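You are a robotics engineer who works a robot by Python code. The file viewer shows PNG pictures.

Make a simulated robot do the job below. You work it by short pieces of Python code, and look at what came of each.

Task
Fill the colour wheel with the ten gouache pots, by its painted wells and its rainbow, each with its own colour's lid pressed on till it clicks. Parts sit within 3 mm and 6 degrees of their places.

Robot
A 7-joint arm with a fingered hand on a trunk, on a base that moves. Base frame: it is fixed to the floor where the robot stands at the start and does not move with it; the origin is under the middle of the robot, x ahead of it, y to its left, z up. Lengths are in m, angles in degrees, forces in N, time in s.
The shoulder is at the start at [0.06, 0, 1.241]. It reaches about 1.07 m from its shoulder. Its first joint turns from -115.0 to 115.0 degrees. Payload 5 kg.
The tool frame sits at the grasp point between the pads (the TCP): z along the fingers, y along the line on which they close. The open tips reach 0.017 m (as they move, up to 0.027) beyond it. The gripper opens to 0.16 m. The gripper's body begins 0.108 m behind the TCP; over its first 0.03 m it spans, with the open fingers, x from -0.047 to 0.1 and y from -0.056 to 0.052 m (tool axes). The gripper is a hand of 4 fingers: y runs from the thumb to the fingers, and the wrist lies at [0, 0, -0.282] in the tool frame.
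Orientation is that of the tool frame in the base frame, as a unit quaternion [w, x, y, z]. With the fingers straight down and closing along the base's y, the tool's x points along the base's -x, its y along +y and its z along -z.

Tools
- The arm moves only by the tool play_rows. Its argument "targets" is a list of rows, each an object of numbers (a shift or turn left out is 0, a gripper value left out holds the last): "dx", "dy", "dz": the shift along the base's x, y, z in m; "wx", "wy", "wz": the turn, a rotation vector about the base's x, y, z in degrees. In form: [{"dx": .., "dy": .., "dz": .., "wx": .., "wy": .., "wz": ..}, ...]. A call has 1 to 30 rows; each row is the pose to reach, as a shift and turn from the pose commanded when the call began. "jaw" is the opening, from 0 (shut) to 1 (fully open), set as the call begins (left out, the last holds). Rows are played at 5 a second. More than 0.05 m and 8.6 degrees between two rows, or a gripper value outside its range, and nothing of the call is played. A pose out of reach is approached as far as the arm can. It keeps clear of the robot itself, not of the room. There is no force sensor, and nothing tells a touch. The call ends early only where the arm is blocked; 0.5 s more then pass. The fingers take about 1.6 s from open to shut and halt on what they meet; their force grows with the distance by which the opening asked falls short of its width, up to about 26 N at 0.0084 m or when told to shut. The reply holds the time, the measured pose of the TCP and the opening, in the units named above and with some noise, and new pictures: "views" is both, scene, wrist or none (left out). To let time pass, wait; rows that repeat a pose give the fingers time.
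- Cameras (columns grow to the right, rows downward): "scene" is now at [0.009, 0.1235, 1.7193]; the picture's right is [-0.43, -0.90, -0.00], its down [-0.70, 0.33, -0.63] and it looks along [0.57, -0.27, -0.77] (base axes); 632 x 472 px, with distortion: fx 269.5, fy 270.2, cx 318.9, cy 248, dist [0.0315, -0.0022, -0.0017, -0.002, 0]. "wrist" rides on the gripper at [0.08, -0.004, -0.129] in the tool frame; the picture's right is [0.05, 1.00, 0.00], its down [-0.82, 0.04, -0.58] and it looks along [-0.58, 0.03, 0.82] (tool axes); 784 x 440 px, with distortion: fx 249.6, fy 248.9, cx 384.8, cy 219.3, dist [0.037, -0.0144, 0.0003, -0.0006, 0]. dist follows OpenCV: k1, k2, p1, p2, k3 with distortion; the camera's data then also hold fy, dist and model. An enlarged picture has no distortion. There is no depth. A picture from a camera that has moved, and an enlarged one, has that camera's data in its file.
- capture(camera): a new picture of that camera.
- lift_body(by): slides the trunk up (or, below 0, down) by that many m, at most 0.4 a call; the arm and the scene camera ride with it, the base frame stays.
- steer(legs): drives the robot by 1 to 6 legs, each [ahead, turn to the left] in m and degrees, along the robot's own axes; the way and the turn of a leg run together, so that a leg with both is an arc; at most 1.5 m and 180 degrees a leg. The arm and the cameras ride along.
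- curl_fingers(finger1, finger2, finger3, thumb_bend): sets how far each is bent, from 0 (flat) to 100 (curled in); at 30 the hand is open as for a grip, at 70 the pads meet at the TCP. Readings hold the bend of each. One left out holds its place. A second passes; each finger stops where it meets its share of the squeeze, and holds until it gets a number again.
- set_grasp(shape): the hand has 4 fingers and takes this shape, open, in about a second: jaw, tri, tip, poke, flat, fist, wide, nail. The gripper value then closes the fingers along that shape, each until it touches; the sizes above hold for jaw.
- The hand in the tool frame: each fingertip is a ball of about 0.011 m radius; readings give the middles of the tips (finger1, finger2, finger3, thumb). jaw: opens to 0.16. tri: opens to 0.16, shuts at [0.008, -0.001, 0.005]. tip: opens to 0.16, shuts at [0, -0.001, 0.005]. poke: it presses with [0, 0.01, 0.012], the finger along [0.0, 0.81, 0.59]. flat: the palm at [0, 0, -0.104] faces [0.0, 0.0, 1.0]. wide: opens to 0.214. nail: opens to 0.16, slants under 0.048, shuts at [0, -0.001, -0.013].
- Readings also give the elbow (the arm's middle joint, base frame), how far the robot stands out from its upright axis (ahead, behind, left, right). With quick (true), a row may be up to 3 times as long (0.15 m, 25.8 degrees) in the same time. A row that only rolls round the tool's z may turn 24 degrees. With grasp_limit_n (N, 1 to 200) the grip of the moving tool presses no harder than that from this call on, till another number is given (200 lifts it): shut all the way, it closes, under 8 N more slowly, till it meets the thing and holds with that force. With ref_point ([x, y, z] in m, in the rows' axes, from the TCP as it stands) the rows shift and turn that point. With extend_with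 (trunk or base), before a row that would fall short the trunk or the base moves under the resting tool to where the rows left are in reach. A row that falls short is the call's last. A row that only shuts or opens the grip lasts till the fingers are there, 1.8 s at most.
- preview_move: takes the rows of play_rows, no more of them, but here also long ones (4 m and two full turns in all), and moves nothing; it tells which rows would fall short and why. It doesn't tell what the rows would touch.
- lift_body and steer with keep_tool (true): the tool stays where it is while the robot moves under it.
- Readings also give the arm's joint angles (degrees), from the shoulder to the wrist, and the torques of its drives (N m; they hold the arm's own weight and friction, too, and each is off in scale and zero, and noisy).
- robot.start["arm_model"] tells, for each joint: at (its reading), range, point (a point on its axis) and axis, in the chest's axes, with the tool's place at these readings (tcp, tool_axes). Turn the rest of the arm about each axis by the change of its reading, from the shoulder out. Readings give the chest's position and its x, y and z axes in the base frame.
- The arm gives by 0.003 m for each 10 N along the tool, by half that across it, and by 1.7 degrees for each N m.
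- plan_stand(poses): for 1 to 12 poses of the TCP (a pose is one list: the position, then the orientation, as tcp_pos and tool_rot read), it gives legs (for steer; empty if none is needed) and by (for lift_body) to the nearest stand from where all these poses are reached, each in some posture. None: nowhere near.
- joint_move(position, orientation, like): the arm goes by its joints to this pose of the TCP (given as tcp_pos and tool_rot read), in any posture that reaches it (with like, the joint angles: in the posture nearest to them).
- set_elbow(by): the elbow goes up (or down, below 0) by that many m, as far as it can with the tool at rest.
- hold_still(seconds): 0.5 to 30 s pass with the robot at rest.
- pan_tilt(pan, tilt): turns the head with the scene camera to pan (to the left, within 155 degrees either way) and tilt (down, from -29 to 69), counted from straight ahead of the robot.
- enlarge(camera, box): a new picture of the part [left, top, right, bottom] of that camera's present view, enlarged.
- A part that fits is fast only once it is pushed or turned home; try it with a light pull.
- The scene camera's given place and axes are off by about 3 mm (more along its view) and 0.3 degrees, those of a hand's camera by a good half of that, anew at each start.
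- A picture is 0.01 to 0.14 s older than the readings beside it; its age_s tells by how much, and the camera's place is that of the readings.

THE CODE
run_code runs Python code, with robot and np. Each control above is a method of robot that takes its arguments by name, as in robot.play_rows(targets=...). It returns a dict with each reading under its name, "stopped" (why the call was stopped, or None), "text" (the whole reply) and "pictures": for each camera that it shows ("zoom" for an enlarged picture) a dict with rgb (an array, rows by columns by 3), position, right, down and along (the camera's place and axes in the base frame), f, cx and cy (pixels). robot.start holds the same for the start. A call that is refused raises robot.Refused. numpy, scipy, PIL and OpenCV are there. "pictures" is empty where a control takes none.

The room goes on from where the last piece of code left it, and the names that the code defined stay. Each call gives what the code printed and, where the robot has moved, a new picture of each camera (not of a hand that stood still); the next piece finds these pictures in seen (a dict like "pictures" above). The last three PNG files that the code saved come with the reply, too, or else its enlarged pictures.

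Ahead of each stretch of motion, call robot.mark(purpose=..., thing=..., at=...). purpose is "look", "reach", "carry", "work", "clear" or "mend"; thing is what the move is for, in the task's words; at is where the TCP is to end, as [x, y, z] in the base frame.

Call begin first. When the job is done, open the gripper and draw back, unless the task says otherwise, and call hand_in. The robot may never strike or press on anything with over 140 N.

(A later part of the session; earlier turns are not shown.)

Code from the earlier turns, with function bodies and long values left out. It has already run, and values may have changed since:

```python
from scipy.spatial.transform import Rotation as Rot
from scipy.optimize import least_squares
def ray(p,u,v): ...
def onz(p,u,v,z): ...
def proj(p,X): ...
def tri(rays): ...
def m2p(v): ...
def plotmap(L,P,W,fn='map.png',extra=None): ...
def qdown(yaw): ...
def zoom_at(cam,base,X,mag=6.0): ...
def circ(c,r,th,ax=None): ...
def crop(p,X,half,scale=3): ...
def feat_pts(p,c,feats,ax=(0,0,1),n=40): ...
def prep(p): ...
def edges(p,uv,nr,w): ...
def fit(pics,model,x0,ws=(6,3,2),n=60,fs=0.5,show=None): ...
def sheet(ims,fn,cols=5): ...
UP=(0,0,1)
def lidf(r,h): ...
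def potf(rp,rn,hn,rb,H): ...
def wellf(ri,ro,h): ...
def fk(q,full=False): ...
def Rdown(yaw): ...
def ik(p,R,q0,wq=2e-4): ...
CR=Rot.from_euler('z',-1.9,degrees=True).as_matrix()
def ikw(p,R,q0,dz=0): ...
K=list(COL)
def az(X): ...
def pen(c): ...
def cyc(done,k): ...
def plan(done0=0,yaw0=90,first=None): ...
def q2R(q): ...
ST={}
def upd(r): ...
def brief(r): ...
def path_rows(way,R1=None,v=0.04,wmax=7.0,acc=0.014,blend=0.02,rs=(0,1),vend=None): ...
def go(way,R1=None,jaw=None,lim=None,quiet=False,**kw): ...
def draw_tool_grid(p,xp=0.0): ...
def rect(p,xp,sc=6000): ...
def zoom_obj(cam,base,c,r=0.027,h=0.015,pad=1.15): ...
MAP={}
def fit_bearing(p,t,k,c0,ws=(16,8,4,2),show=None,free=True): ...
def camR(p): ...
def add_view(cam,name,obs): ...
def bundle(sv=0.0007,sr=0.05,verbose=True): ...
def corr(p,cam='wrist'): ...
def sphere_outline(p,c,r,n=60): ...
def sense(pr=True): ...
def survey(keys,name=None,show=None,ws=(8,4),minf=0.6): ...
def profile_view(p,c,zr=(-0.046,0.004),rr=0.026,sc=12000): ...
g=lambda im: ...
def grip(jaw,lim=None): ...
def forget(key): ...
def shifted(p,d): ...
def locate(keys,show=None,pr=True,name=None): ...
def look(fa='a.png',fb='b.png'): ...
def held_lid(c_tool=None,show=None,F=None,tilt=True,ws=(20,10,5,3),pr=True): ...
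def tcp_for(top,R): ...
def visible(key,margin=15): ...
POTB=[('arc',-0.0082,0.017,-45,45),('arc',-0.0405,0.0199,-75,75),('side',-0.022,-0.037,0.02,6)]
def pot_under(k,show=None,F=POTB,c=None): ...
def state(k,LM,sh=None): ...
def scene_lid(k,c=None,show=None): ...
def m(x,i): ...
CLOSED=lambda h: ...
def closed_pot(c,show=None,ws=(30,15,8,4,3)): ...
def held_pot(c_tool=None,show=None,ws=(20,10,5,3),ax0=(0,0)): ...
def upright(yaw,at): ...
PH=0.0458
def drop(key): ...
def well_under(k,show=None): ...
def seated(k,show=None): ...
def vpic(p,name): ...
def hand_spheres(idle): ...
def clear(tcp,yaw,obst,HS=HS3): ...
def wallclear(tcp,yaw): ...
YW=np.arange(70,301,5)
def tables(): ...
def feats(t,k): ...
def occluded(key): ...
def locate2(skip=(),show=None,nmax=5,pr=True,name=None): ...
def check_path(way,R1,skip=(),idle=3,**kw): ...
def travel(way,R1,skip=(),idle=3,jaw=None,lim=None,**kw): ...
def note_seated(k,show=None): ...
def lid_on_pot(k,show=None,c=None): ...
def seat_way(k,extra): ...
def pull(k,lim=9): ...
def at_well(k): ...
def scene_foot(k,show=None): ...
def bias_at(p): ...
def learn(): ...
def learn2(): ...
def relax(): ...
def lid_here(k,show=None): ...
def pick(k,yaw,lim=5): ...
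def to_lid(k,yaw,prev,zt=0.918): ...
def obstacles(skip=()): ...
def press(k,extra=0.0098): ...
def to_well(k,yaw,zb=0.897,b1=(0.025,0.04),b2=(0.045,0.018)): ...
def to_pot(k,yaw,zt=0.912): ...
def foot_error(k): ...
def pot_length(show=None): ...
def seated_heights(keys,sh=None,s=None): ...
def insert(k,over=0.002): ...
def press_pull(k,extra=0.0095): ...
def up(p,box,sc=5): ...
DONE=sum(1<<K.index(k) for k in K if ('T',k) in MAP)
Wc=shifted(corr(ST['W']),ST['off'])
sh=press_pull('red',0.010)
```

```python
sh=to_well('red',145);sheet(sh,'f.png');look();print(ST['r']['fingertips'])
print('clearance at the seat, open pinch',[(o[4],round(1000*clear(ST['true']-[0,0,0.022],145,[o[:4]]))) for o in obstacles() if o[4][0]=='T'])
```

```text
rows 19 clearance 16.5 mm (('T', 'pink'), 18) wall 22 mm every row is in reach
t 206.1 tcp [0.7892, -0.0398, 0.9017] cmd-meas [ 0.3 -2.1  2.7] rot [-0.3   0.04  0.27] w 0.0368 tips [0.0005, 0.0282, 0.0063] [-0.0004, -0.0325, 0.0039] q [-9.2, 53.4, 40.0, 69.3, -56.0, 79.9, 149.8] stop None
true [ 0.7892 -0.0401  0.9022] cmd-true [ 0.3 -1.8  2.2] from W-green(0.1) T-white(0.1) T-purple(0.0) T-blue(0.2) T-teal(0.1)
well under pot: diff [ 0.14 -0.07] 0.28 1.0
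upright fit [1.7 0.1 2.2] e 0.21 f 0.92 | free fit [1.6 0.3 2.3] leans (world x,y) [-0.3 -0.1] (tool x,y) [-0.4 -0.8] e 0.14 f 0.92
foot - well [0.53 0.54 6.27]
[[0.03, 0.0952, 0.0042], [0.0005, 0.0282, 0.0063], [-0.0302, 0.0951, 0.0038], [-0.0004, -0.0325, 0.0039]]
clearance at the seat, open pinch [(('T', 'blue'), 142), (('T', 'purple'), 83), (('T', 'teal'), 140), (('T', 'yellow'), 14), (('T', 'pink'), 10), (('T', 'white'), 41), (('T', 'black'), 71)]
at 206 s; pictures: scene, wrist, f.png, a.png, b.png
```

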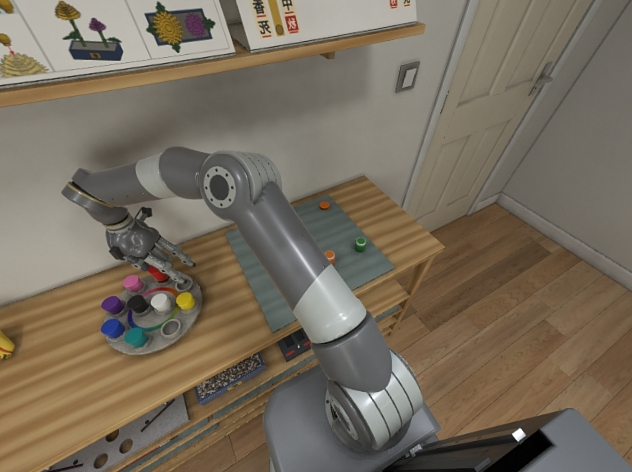

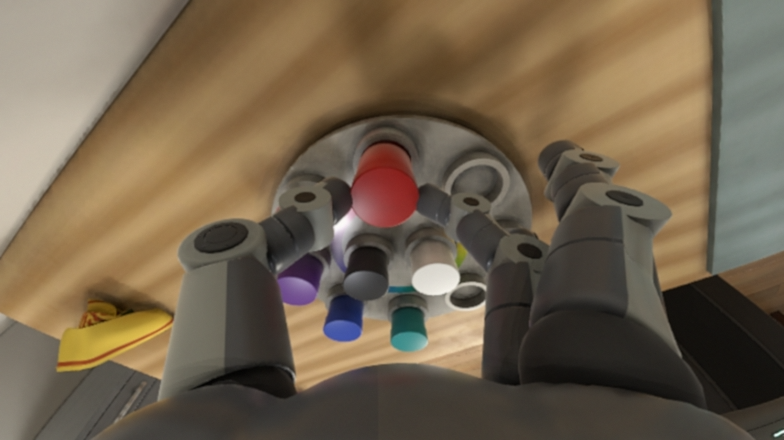

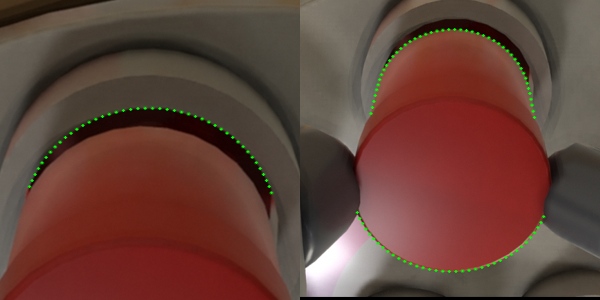

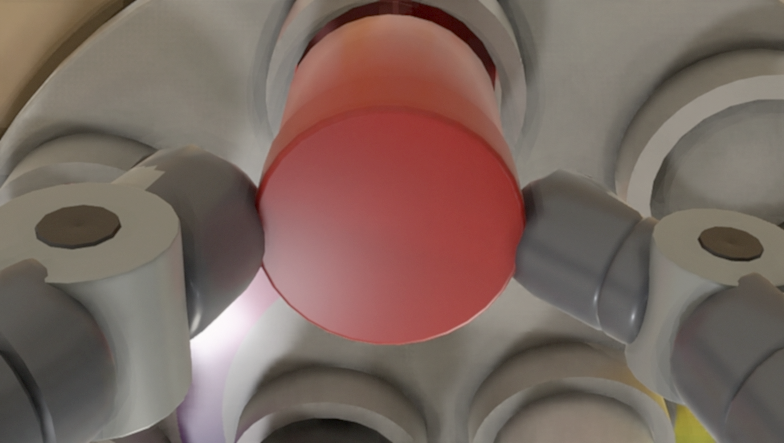

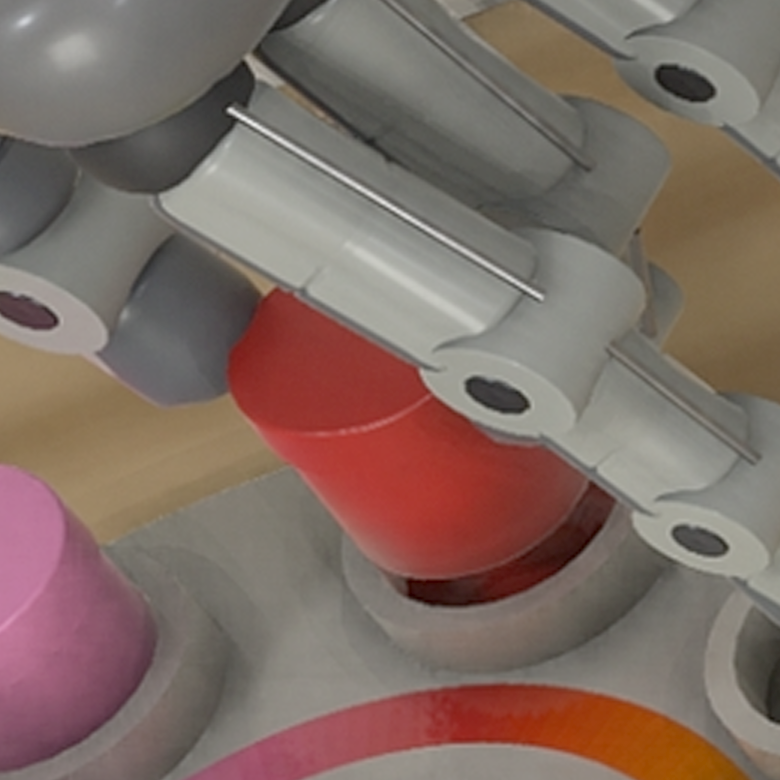

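```python
sh=insert('red');look('c.png',None)
to_lid('green',123,'red')
sh+=pick('green',123);look()
```

```text
scene foot - well [1.08 0.54] [0.06 0.92 0.14 1.  ]
both cameras: foot - well [0.74 0.43 6.59]
t 207.8 tcp [0.7894, -0.0408, 0.8826] cmd-meas [-0.3 -1.4 -0.1] rot [-0.4   0.08  0.27] w 0.0368 tips [0.0005, 0.0282, 0.0063] [-0.0004, -0.0325, 0.0039] q [-8.7, 54.8, 40.4, 70.3, -56.8, 77.8, 151.4] stop None
true [ 0.7886 -0.0407  0.8822] cmd-true [ 0.5 -1.5  0.3] from W-green(0.0) T-white(0.1) T-blue(0.1)
held up by 1.6 mm; lid top over its seat -1.0 mm
t 209.3 tcp [0.7894, -0.0416, 0.8829] cmd-meas [-0.3 -0.6 -0.4] rot [-0.4   0.08  0.27] w 0.0521 tips [0.0, 0.0367, 0.0065] [-0.0001, -0.0388, 0.0041] q [-8.7, 54.8, 40.4, 70.3, -56.8, 77.8, 151.4] stop None
true [ 0.7888 -0.0413  0.8812] cmd-true [ 0.3 -0.9  1.2] from W-green(0.1) T-white(0.1) T-blue(0.1)
red seated: lid top - expected [-0.37  0.36 -2.11] 0.32 0.9 at nominal height [ 0.77 -0.74]
rows 19 clearance 10.1 mm (('T', 'pink'), 0) wall 19 mm every row is in reach
t 213.7 tcp [0.8609, -0.4523, 0.8598] cmd-meas [-0.1 -0.8  0.3] rot [-0.21 -0.15 -0.13] w 0.0521 tips [0.0, 0.0367, 0.0065] [-0.0001, -0.0388, 0.0041] q [24.4, 54.0, 34.4, 72.8, -51.3, 73.6, 137.3] stop None
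true [ 0.861  -0.4524  0.8586] cmd-true [-0.2 -0.6  1.5] from L-green(0.1) P-orange(0.3)
lid diff [0.01 0.16] 0.45 0.94
true [ 0.8605 -0.4519  0.8461] cmd-true [-0.2 -0.7  1.4] from L-green(0.1) P-orange(0.3)
lid diff [0.   0.08] 0.55 0.83
lid off the pinch [-0.4  0.2  7.3]
t 216.2 tcp [0.8599, -0.4517, 0.8473] cmd-meas [ 0.4 -0.9  0.2] rot [-0.26  0.01 -0.13] w 0.0372 tips [0.0003, 0.0279, 0.0061] [-0.0001, -0.0327, 0.004] q [24.3, 54.7, 34.0, 73.3, -51.1, 72.0, 138.2] stop None
level fit [-0.1 -0.5  7.9] e 0.20 f 0.99 | tilt fit [-0.1 -0.7  7.8] axis leans to tool x,y [-0.7 -0.7] e 0.20 f 0.99
at 216 s; pictures: scene, wrist, c.png, a.png, b.png
```

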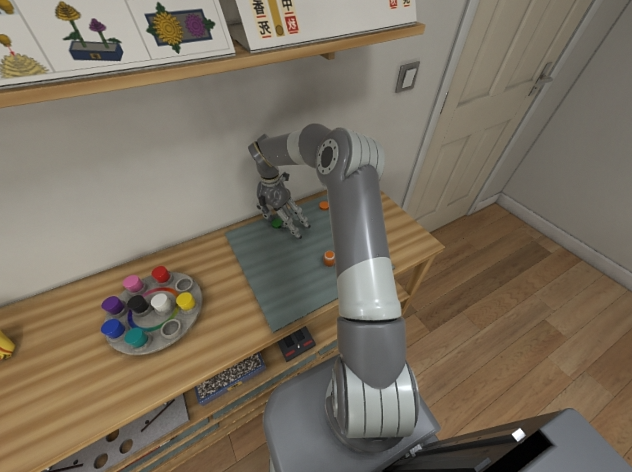

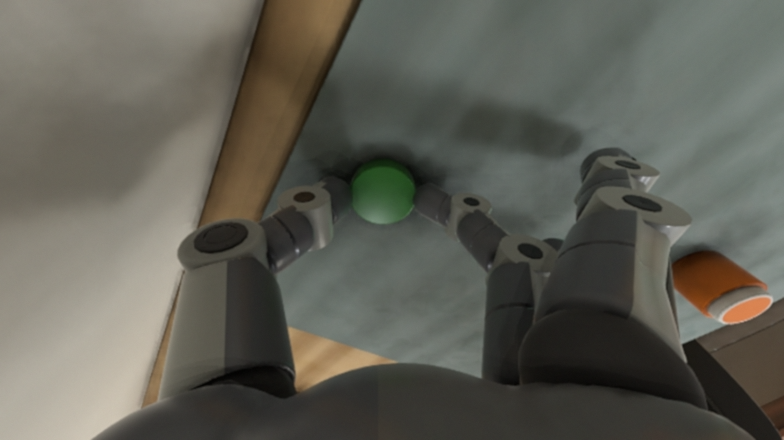

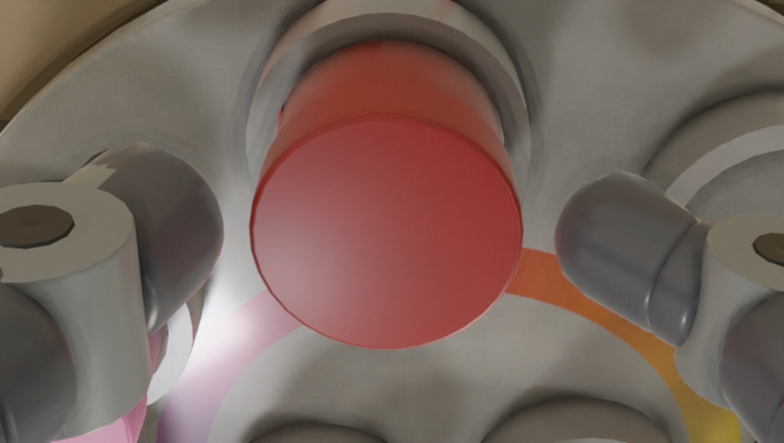

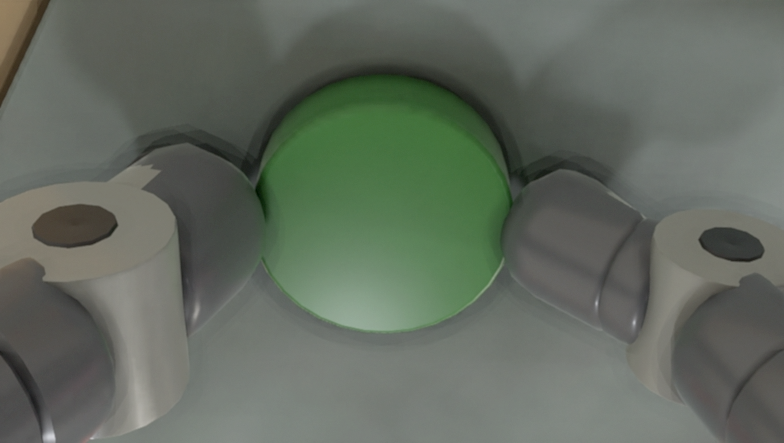

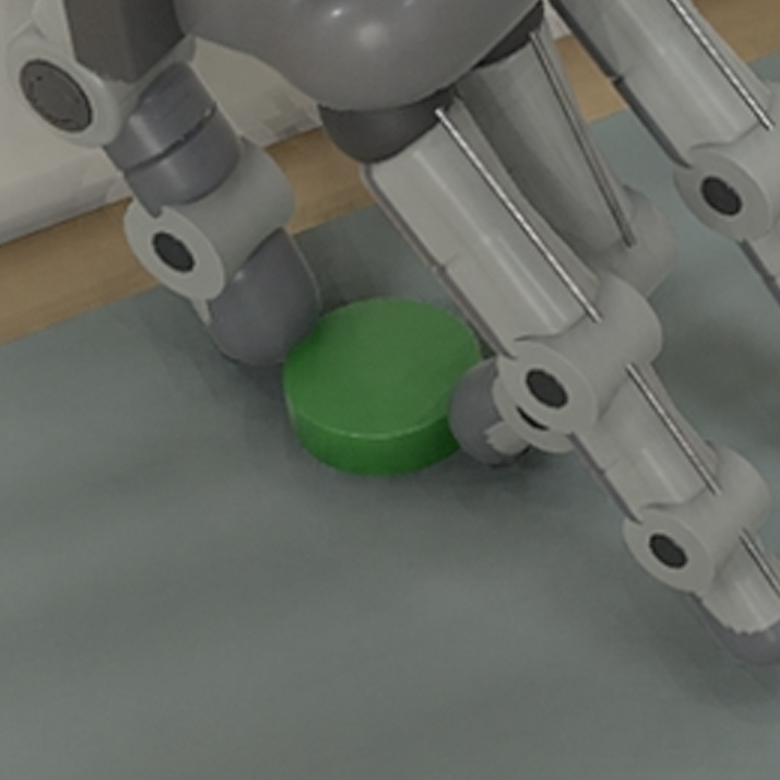

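```python
def refine_by_pot(k,show=None):
    Wc=shifted(corr(ST['W']),ST['off']);c=MAP['P',k];p=shifted(corr(zoom_obj('wrist',Wc,c,r=0.024,h=0.045,pad=1.05)),ST['off'])
    x,e,f=fit([p],lambda x,i:((x[0],x[1],c[2]),POTB,UP),c[:2],ws=(12,6,3),n=90)
    y,e,f=fit([p],lambda y,i:(y,POTB,UP),[*x,c[2]],ws=(4,3),n=90,show=show)
    v=c-[0,0,0.02]-p['position'];u=np.outer(v,v)/(v@v);Wt=(np.eye(3)-u)/0.0002**2+u/0.0007**2
    dprior=ST['true']-(ST['cp']-bias_at(ST['cp']));s0=0.0004 if ST['nlm'] else 0.0011
    Aa=Wt+np.eye(3)/s0**2+np.eye(3)/0.0008**2;d=np.linalg.solve(Aa,Wt@(y-c)+dprior/0.0008**2)
    ST['off']=ST['off']+d;ST['true']=ST['true']-d;print('pot free fit',((y-c)*1000).round(2),round(e,2),round(f,2),'-> true',ST['true'].round(4),'cmd-true',((ST['cp']-ST['true'])*1000).round(1))
    pb=pot_under(k);ST['pb']=pb;lidw=ST['true']+ST['tR']@ST['lid'];print('lid - pot',((lidw-pb)*1000).round(2))
    s=robot.capture(camera='scene')['pictures']['scene'];z=corr(zoom_at('scene',corr(s,'scene'),c),'scene')
    x,e,f=fit([z],lambda x,i:((x[0],x[1],c[2]),[('arc',-0.0082,0.017,-60,60),('arc',-0.0405,0.0199,-75,75),('side',-0.015,-0.037,0.02,6)],UP),c[:2],ws=(4,2),show=show)
    y,e2,f2=fit([z],lambda x,i:((x[0],x[1],lidw[2]),[('arc',0,0.0207,130,240),('arc',-0.0118,0.021,-60,50)],UP),lidw[:2]+x-c[:2],ws=(4,2),show=show)
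    print('lid - pot (scene)',((y-x)*1000).round(2),np.round([e,f,e2,f2],2))
sh=to_pot('green',145)
refine_by_pot('green',sh);sheet(sh,'f.png');look()
```

```text
rows 19 clearance 52.6 mm (('P', 'orange'), 8) wall 19 mm every row is in reach
t 220.5 tcp [0.6158, -0.6675, 0.8982] cmd-meas [-0.6  0.1  0.9] rot [-0.18 -0.18  0.02] w 0.0373 tips [0.0003, 0.0279, 0.0061] [-0.0001, -0.0327, 0.004] q [67.2, 32.3, 43.1, 108.1, -43.8, 59.5, 96.8] stop None
true [ 0.6144 -0.6665  0.8987] cmd-true [ 0.8 -0.9  0.4] from 
level fit [ 0.2 -0.5  8.1] e 0.29 f 0.95 | tilt fit [ 0.2 -0.7  8.1] axis leans to tool x,y [-0.5 -1.6] e 0.18 f 0.95
pot under lid: diff [-0.46  0.87] 0.28 1.0
lid - pot [ 0.4  -1.3  21.43]
pot free fit [-0.29  0.75  0.67] 0.24 0.99 -> true [ 0.6147 -0.6671  0.898 ] cmd-true [ 0.5 -0.3  1.1]
pot under lid: diff [-0.04  0.05] 0.27 0.99
lid - pot [ 0.25 -1.15 20.76]
lid - pot (scene) [-0.21 -0.83] [0.16 1.   0.22 0.94]
at 221 s; pictures: scene, wrist, f.png, a.png, b.png
```

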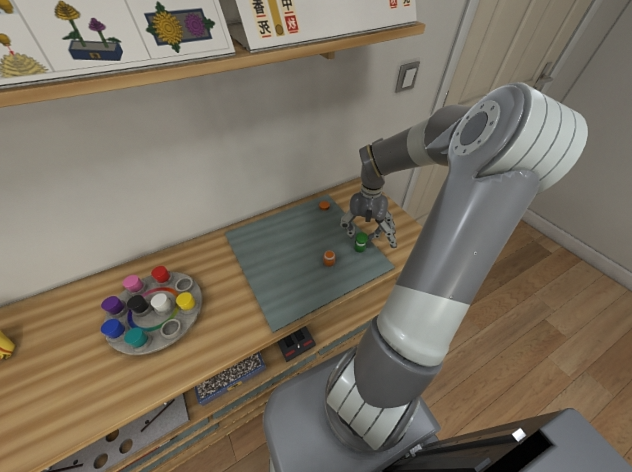

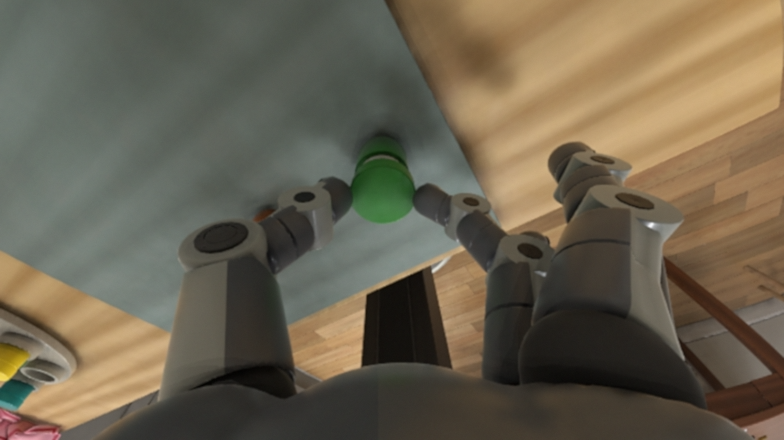

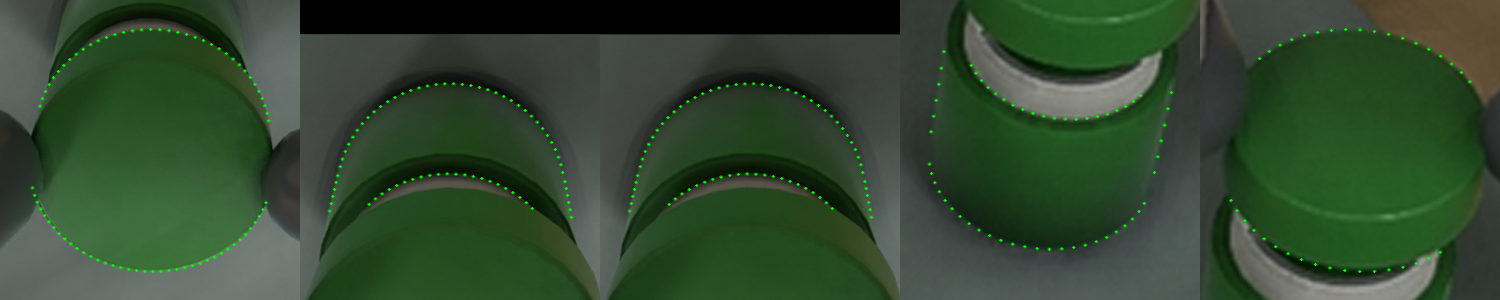

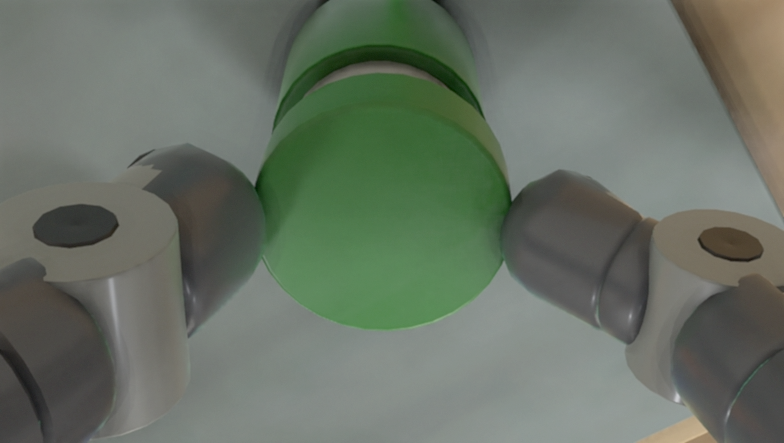

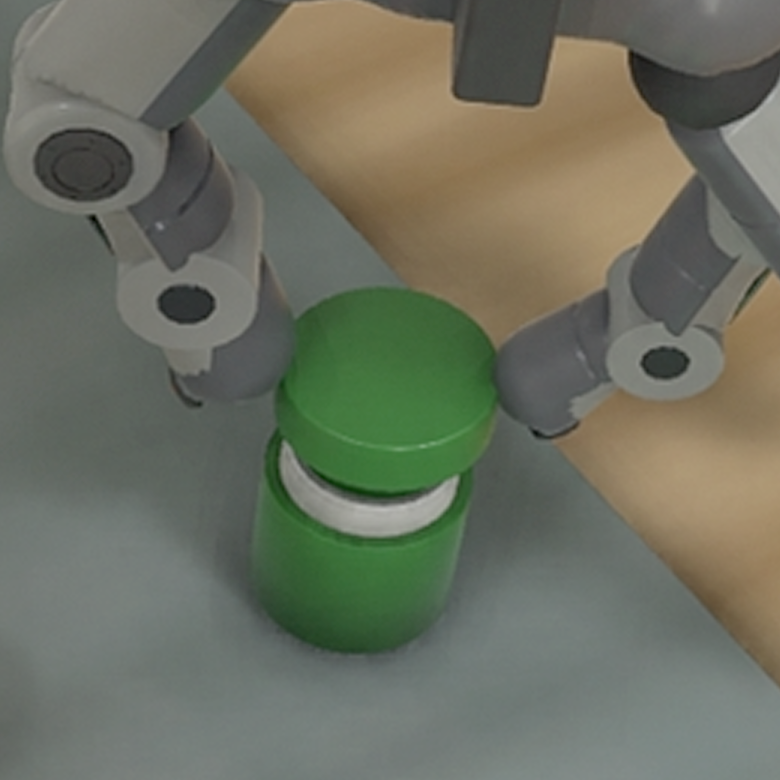

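```python
sh=press_pull('green',0.010);sheet(sh,'f.png',4);look()
```

```text
t 222.6 tcp [0.6148, -0.6653, 0.8748] cmd-meas [ 0.1 -1.6 -2.5] rot [-0.04  0.25  0.02] w 0.0377 tips [0.0003, 0.0279, 0.0061] [-0.0001, -0.0327, 0.004] q [66.6, 34.4, 42.4, 109.3, -45.5, 56.0, 100.1] stop None
true [ 0.614  -0.6657  0.8742] cmd-true [ 0.9 -1.2 -1.9] from 
pot moved [-0.66 -0.19] (0.16 1.00) lid free fit [ 0.37 -0.25  4.13] lid height 3.57 (0.16 1.00) in tool [0.2 0.  1.5]
scene: lid top over pot top 2.96 mm 0.23 1.0 0.04 1.0
t 223.9 tcp [0.6137, -0.6656, 0.8866] cmd-meas [ 1.2 -1.3  0.7] rot [-0.04  0.25  0.02] w 0.0363 tips [-0.0005, 0.0271, 0.0071] [-0.0002, -0.0314, 0.004] q [67.1, 33.1, 42.9, 109.1, -44.5, 57.4, 98.7] stop None
true [ 0.6154 -0.6655  0.8864] cmd-true [-0.4 -1.4  1. ] from 
upright fit [0.5 0.4 2.4] e 0.24 f 1.00 | free fit [0.4 0.5 2.6] leans (world x,y) [-0.3 -0.1] (tool x,y) [-0.1  0.1] e 0.13 f 0.99
length 43.71 mm lean [-1.04  0.31] 0.08 1.0
at 224 s; pictures: scene, wrist, f.png, a.png, b.png
```

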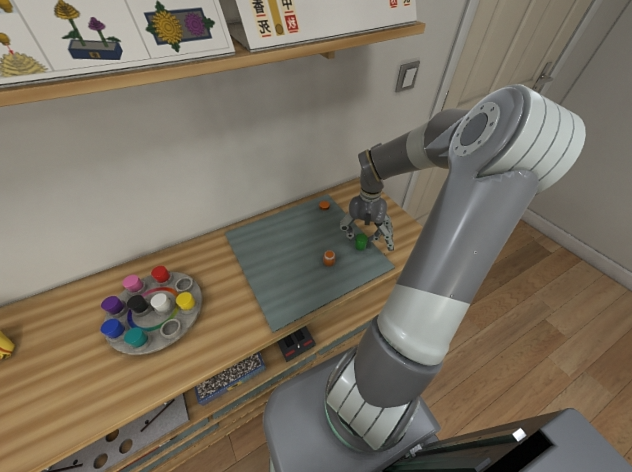

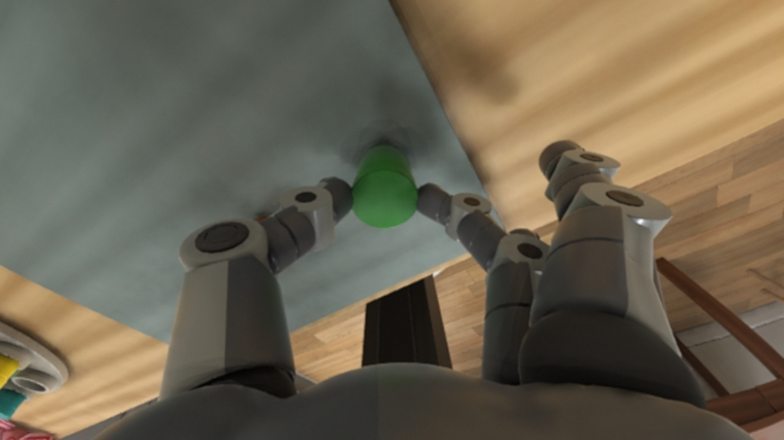

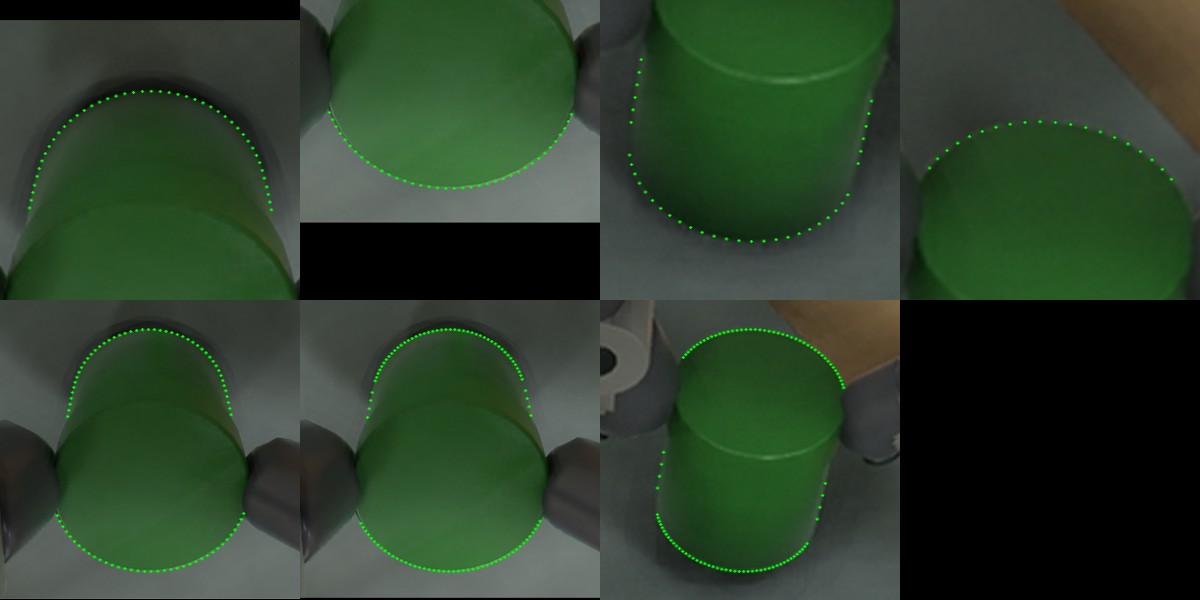

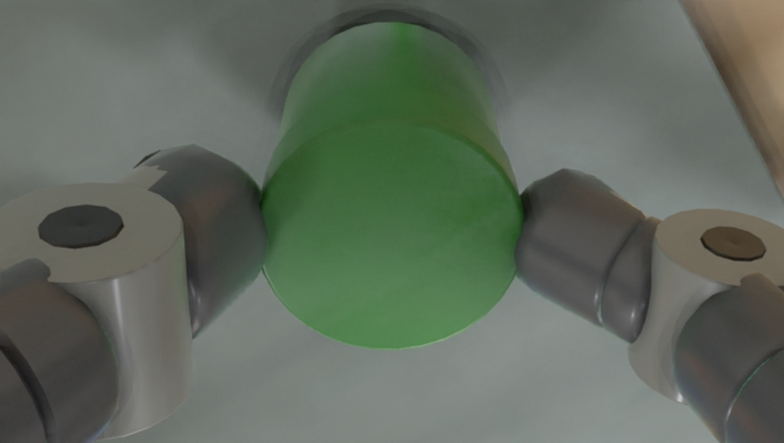

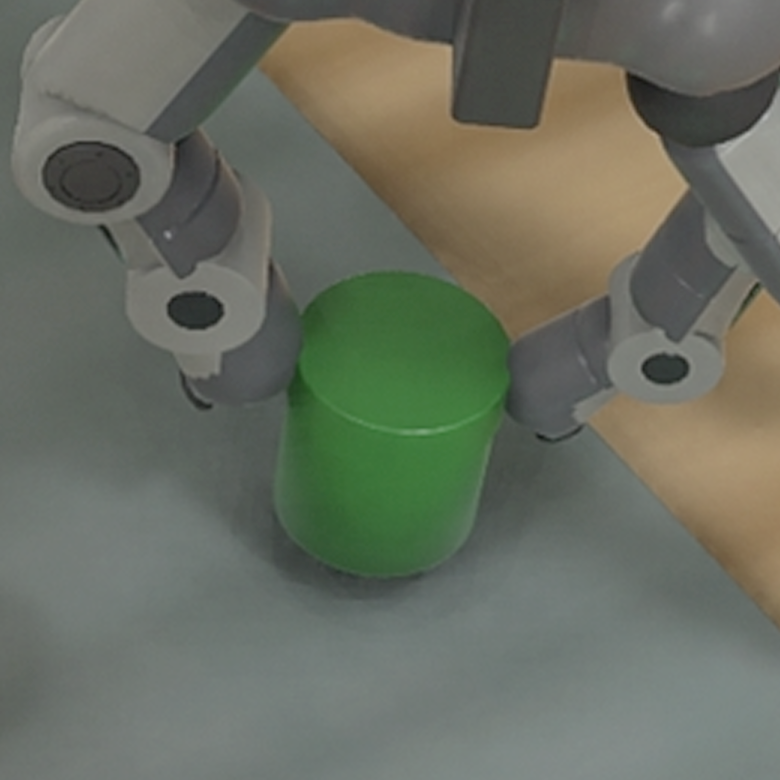

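```python
def ikfix(p,R,q0,j3,chest):
    def res(q):
        a,B=fk(q); return np.concatenate([a-CR.T@(p-chest),0.3*Rot.from_matrix(B@(CR.T@R).T).as_rotvec(),[0.05*np.radians(q[2]-j3)]])
    return least_squares(res,np.array(q0,float)).x
chest=np.array(ST['r']['chest position']);Wl=MAP['W','green']
for yaw in (140,145,148,151,154,157,160):
    tcp=np.r_[Wl[:2],0.8815]-Rdown(yaw)@[0.0004,0.0005,0]
    cl=sorted((round(1000*clear(tcp,yaw,[o[:4]]),1),o[4][1]) for o in obstacles() if o[4][0]=='T')[:2]
    print(yaw,cl,[ikfix(tcp,Rdown(yaw),[-5,42,48,100,-57,66,160],j3,chest)[6].round(0) for j3 in (35,42,49)])
ct,at=ST['pot']
for yaw in (146,152):
    R=upright(yaw,at);hov=Wl+[0,0,0.006+PH]-R@ct;c=ST['cp']
    rows,_,_=path_rows([[c[0],c[1],0.945],np.r_[hov[:2],0.945],hov-[0,0,0.022]],R,blend=[(0.025,0.04),(0.045,0.018)],rs=(0.04,0.9),v=0.04,acc=0.012)
    print(yaw,len(rows),robot.preview_move(targets=rows)['text'].split('\n')[0])
```

```text
140 [(np.float64(14.3), 'teal'), (np.float64(24.1), 'white')] [np.float64(174.0), np.float64(177.0), np.float64(181.0)]
145 [(np.float64(10.9), 'teal'), (np.float64(27.7), 'white')] [np.float64(169.0), np.float64(172.0), np.float64(176.0)]
148 [(np.float64(9.1), 'teal'), (np.float64(30.0), 'white')] [np.float64(166.0), np.float64(169.0), np.float64(173.0)]
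151 [(np.float64(7.3), 'teal'), (np.float64(32.2), 'white')] [np.float64(163.0), np.float64(166.0), np.float64(170.0)]
154 [(np.float64(5.6), 'teal'), (np.float64(34.4), 'white')] [np.float64(160.0), np.float64(163.0), np.float64(167.0)]
157 [(np.float64(4.1), 'teal'), (np.float64(36.6), 'white')] [np.float64(157.0), np.float64(160.0), np.float64(164.0)]
160 [(np.float64(2.7), 'teal'), (np.float64(35.7), 'yellow')] [np.float64(154.0), np.float64(157.0), np.float64(161.0)]
146 25 every row is in reach
152 25 every row is in reach
at 224 s; pictures: scene, wrist
```

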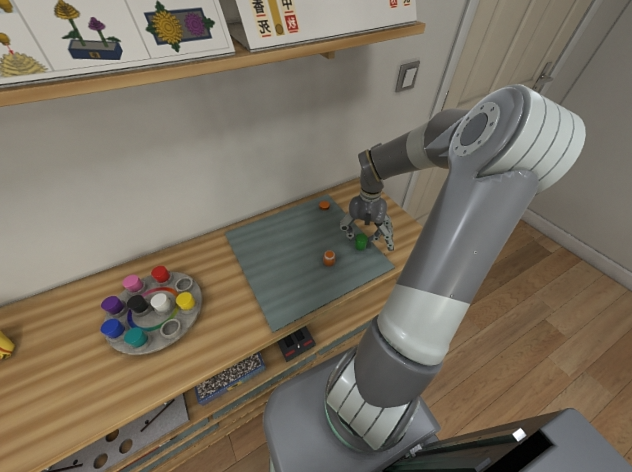

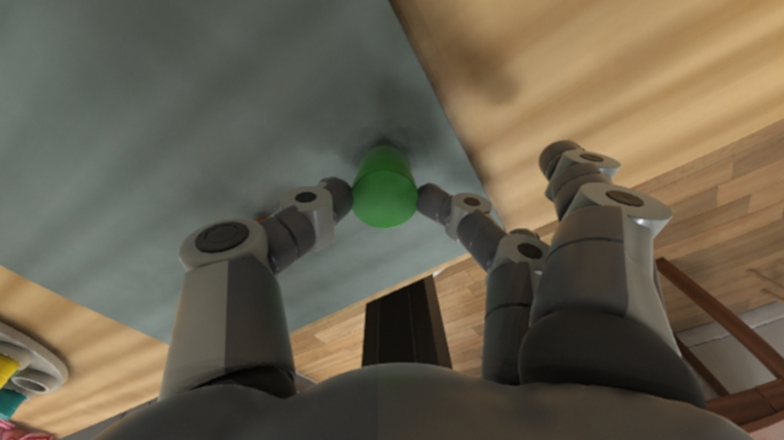

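```python
sh=to_well('green',151);sheet(sh,'f.png');look()
```

```text
rows 25 clearance 14.8 mm (('T', 'teal'), 24) wall 233 mm every row is in reach
t 229.3 tcp [0.6076, -0.0346, 0.9029] cmd-meas [ 0.3 -1.8  2.1] rot [-0.36 -0.03 -0.04] w 0.0361 tips [-0.0005, 0.0271, 0.0071] [-0.0002, -0.0314, 0.004] q [-3.3, 37.5, 49.7, 103.6, -51.6, 64.6, 167.1] stop None
true [ 0.6068 -0.0352  0.9027] cmd-true [ 1.1 -1.3  2.3] from T-yellow(0.1) T-white(0.1) T-blue(0.1) T-purple(0.3)
well under pot: diff [-0.09 -0.23] 0.31 0.98
upright fit [0.2 0.3 3.1] e 0.24 f 0.86 | free fit [0.8 0.4 2.5] leans (world x,y) [ 0.5 -0.4] (tool x,y) [ 0.2 -0.1] e 0.21 f 0.88
foot - well [-0.02  0.27  6.6 ]
at 229 s; pictures: scene, wrist, f.png, a.png, b.png
```

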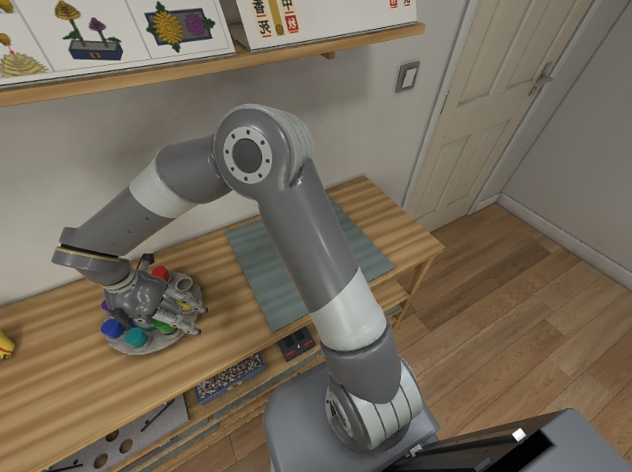

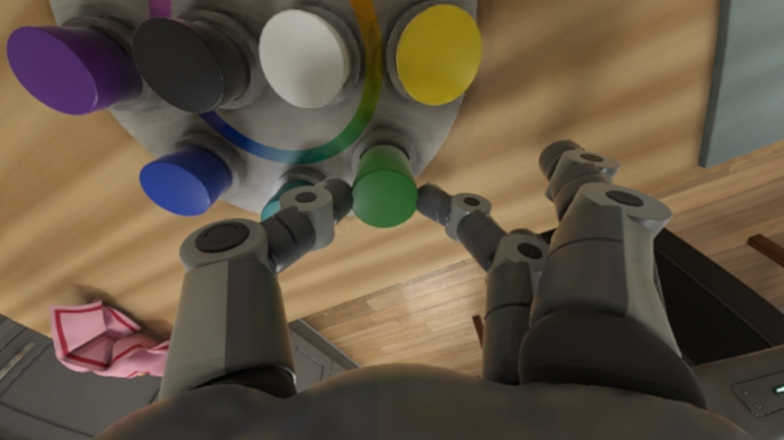

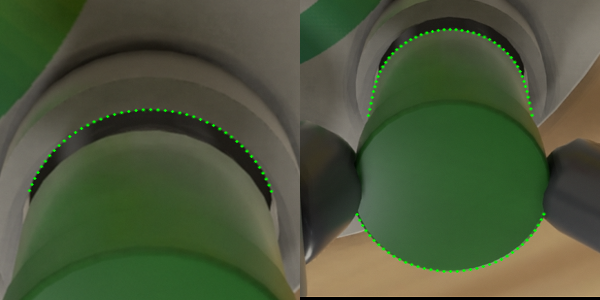

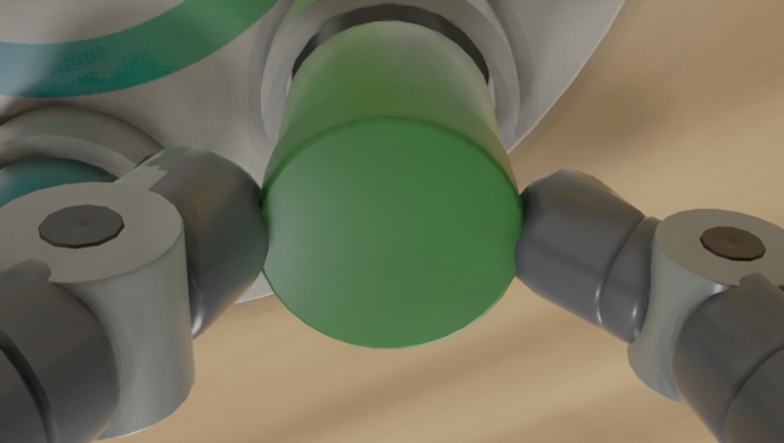

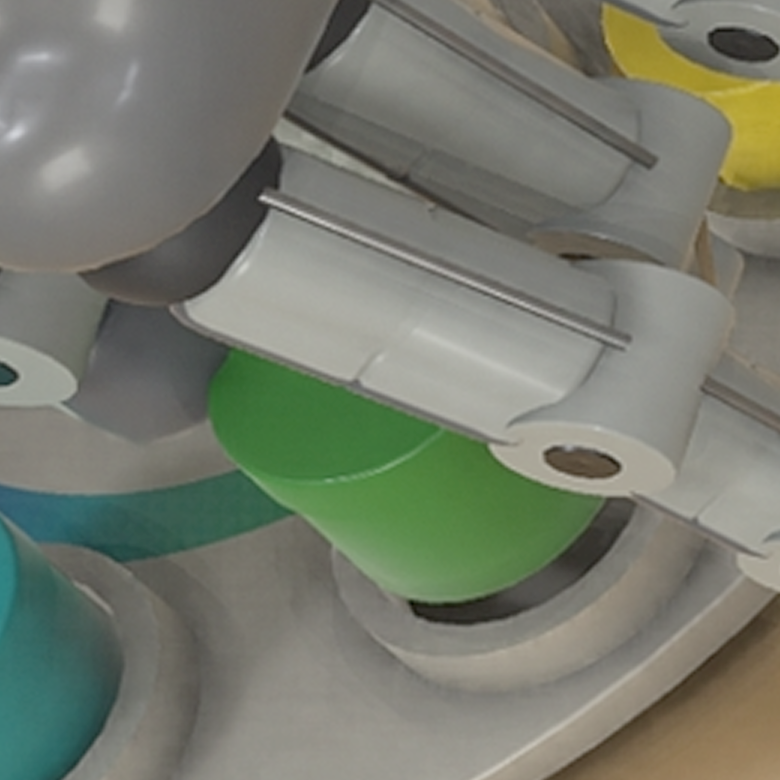

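```python
sh=insert('green');look('c.png',None)
to_lid('orange',124,'green')
sh+=pick('orange',124);look()
```

```text
scene foot - well [0.21 0.34] [0.2  0.94 0.08 0.89]
t 230.9 tcp [0.6076, -0.0341, 0.8834] cmd-meas [ 0.3 -2.6 -0.4] rot [-0.36 -0.03 -0.04] w 0.0358 tips [-0.0005, 0.0271, 0.0071] [-0.0002, -0.0314, 0.004] q [-4.4, 39.1, 48.1, 104.2, -52.3, 62.0, 168.9] stop None
true [ 0.6072 -0.0352  0.8826] cmd-true [ 0.7 -1.5  0.4] from T-yellow(0.1) T-white(0.0) T-blue(0.1)
held up by 1.5 mm; lid top over its seat -0.8 mm
t 232.4 tcp [0.6086, -0.0358, 0.8826] cmd-meas [-0.7 -0.9  0.4] rot [-0.36 -0.03 -0.04] w 0.0525 tips [-0.0001, 0.0368, 0.0064] [-0.0004, -0.0389, 0.0038] q [-4.5, 39.2, 48.0, 104.2, -52.3, 62.0, 168.9] stop None
true [ 0.6074 -0.0351  0.8814] cmd-true [ 0.6 -1.6  1.6] from T-yellow(0.1) T-white(0.0) T-blue(0.3)
green seated: lid top - expected [ 0.59 -0.2  -0.13] 0.29 0.73 at nominal height [ 0.69 -0.25]
rows 23 clearance 7.8 mm (('T', 'teal'), 0) wall 23 mm every row is in reach
t 237.3 tcp [0.8631, -0.6589, 0.8596] cmd-meas [ 2.4 -2.   0.4] rot [ 0.1  -0.05 -0.21] w 0.0525 tips [-0.0001, 0.0368, 0.0064] [-0.0004, -0.0389, 0.0038] q [35.2, 62.5, 32.6, 53.9, -54.7, 83.7, 112.1] stop None
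true [ 0.8651 -0.6597  0.8589] cmd-true [ 0.4 -1.2  1.1] from L-orange(0.0)
lid diff [0.02 0.01] 0.25 0.99
true [ 0.8641 -0.6609  0.8471] cmd-true [1.5 0.1 0.2] from L-orange(0.0)
lid diff [ 0.06 -0.04] 0.24 0.99
lid off the pinch [-0.4 -1.6  8.2]
true [ 0.8647 -0.6606  0.8465] cmd-true [ 0.8 -0.3 -0.1] from L-orange(0.0)
t 240.0 tcp [0.8641, -0.659, 0.847] cmd-meas [ 1.4 -1.9 -0.6] rot [ 0.05  0.1  -0.21] w 0.0349 tips [-0.0002, 0.0289, 0.0062] [0.0, -0.0317, 0.0053] q [35.2, 63.2, 32.4, 54.4, -54.4, 82.2, 112.8] stop None
level fit [-0.1  0.3  8.3] e 0.22 f 1.00 | tilt fit [-0.1  0.3  8.2] axis leans to tool x,y [-0.3  0.1] e 0.20 f 1.00
at 240 s; pictures: scene, wrist, c.png, a.png, b.png
```

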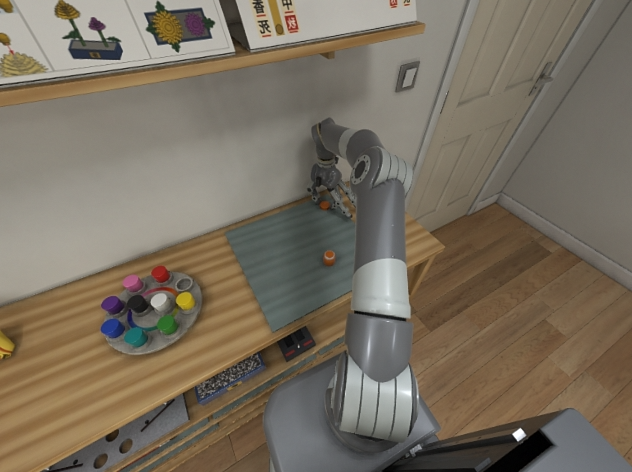

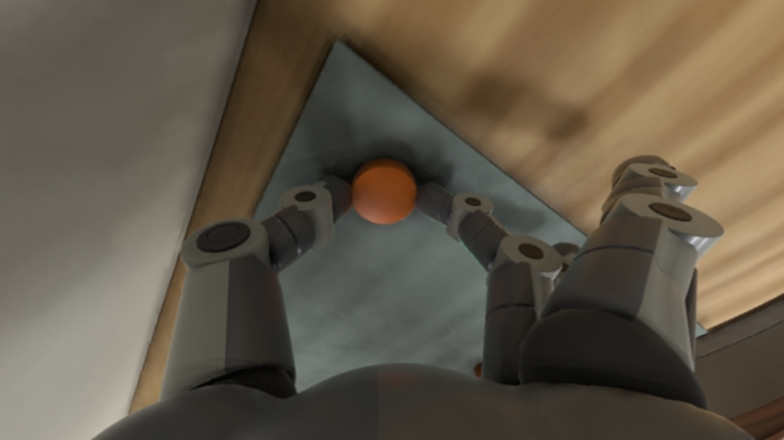

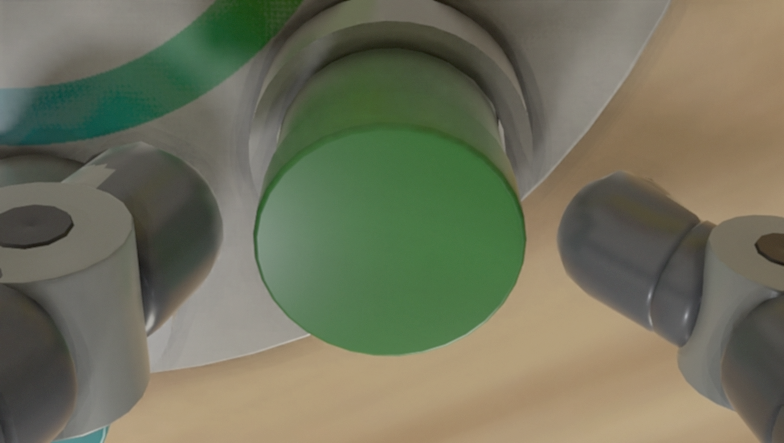

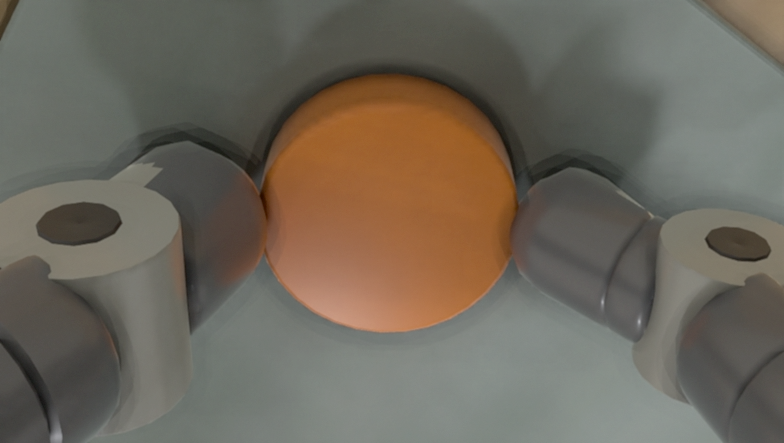

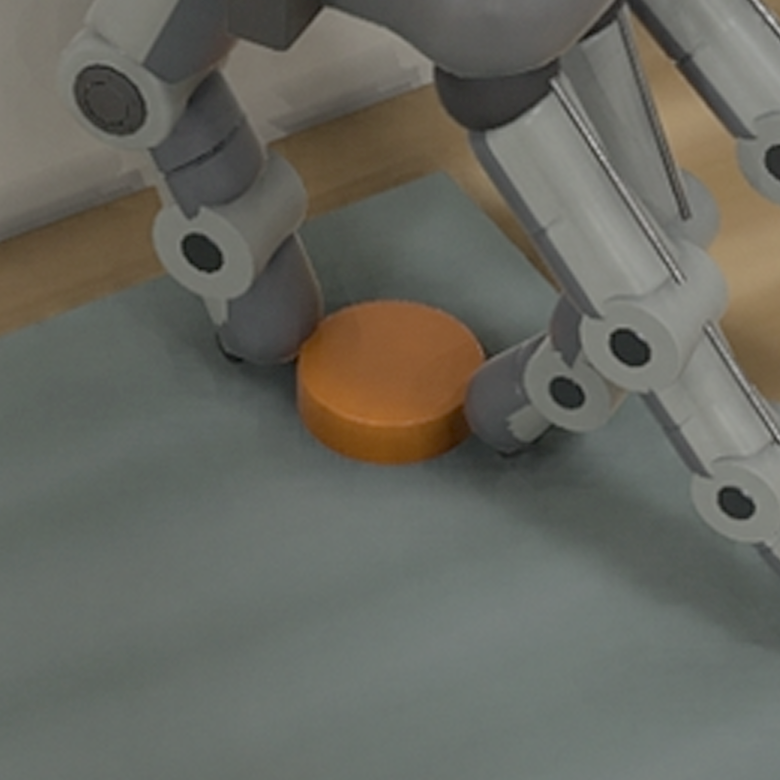

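```python
sh=to_pot('orange',145)
refine_by_pot('orange',sh);sheet(sh,'f.png');look()
```

```text
rows 18 clearance 363.9 mm (('T', 'yellow'), 17) wall 23 mm every row is in reach
t 244.1 tcp [0.6141, -0.5408, 0.8979] cmd-meas [-0.  -0.9  1.6] rot [ 0.14  0.07 -0.2 ] w 0.0002 tips [0.0006, 0.0078, 0.0062] [0.0009, -0.0129, 0.0034] q [62.0, 26.1, 49.6, 119.8, -41.9, 53.5, 113.3] stop None
true [ 0.6135 -0.5416  0.8988] cmd-true [ 0.6 -0.1  0.7] from 
level fit [2.3 0.5 7.3] e 1.09 f 0.47 | tilt fit [ 5.  -0.6  3.3] axis leans to tool x,y [ 5.5 -6.8] e 0.69 f 0.53
pot under lid: diff [ 0.41 -0.85] 0.48 0.99
lid - pot [ 1.49 -1.92 22.35]
pot free fit [ 0.78 -1.07  1.4 ] 0.14 1.0 -> true [ 0.613  -0.5407  0.8981] cmd-true [ 1.1 -1.   1.5]
pot under lid: diff [ 0.1  -0.05] 0.26 1.0
lid - pot [ 1.31 -1.81 21.64]
lid - pot (scene) [-0.36  0.09] [0.29 1.   0.91 0.62]
at 244 s; pictures: scene, wrist, f.png, a.png, b.png
```

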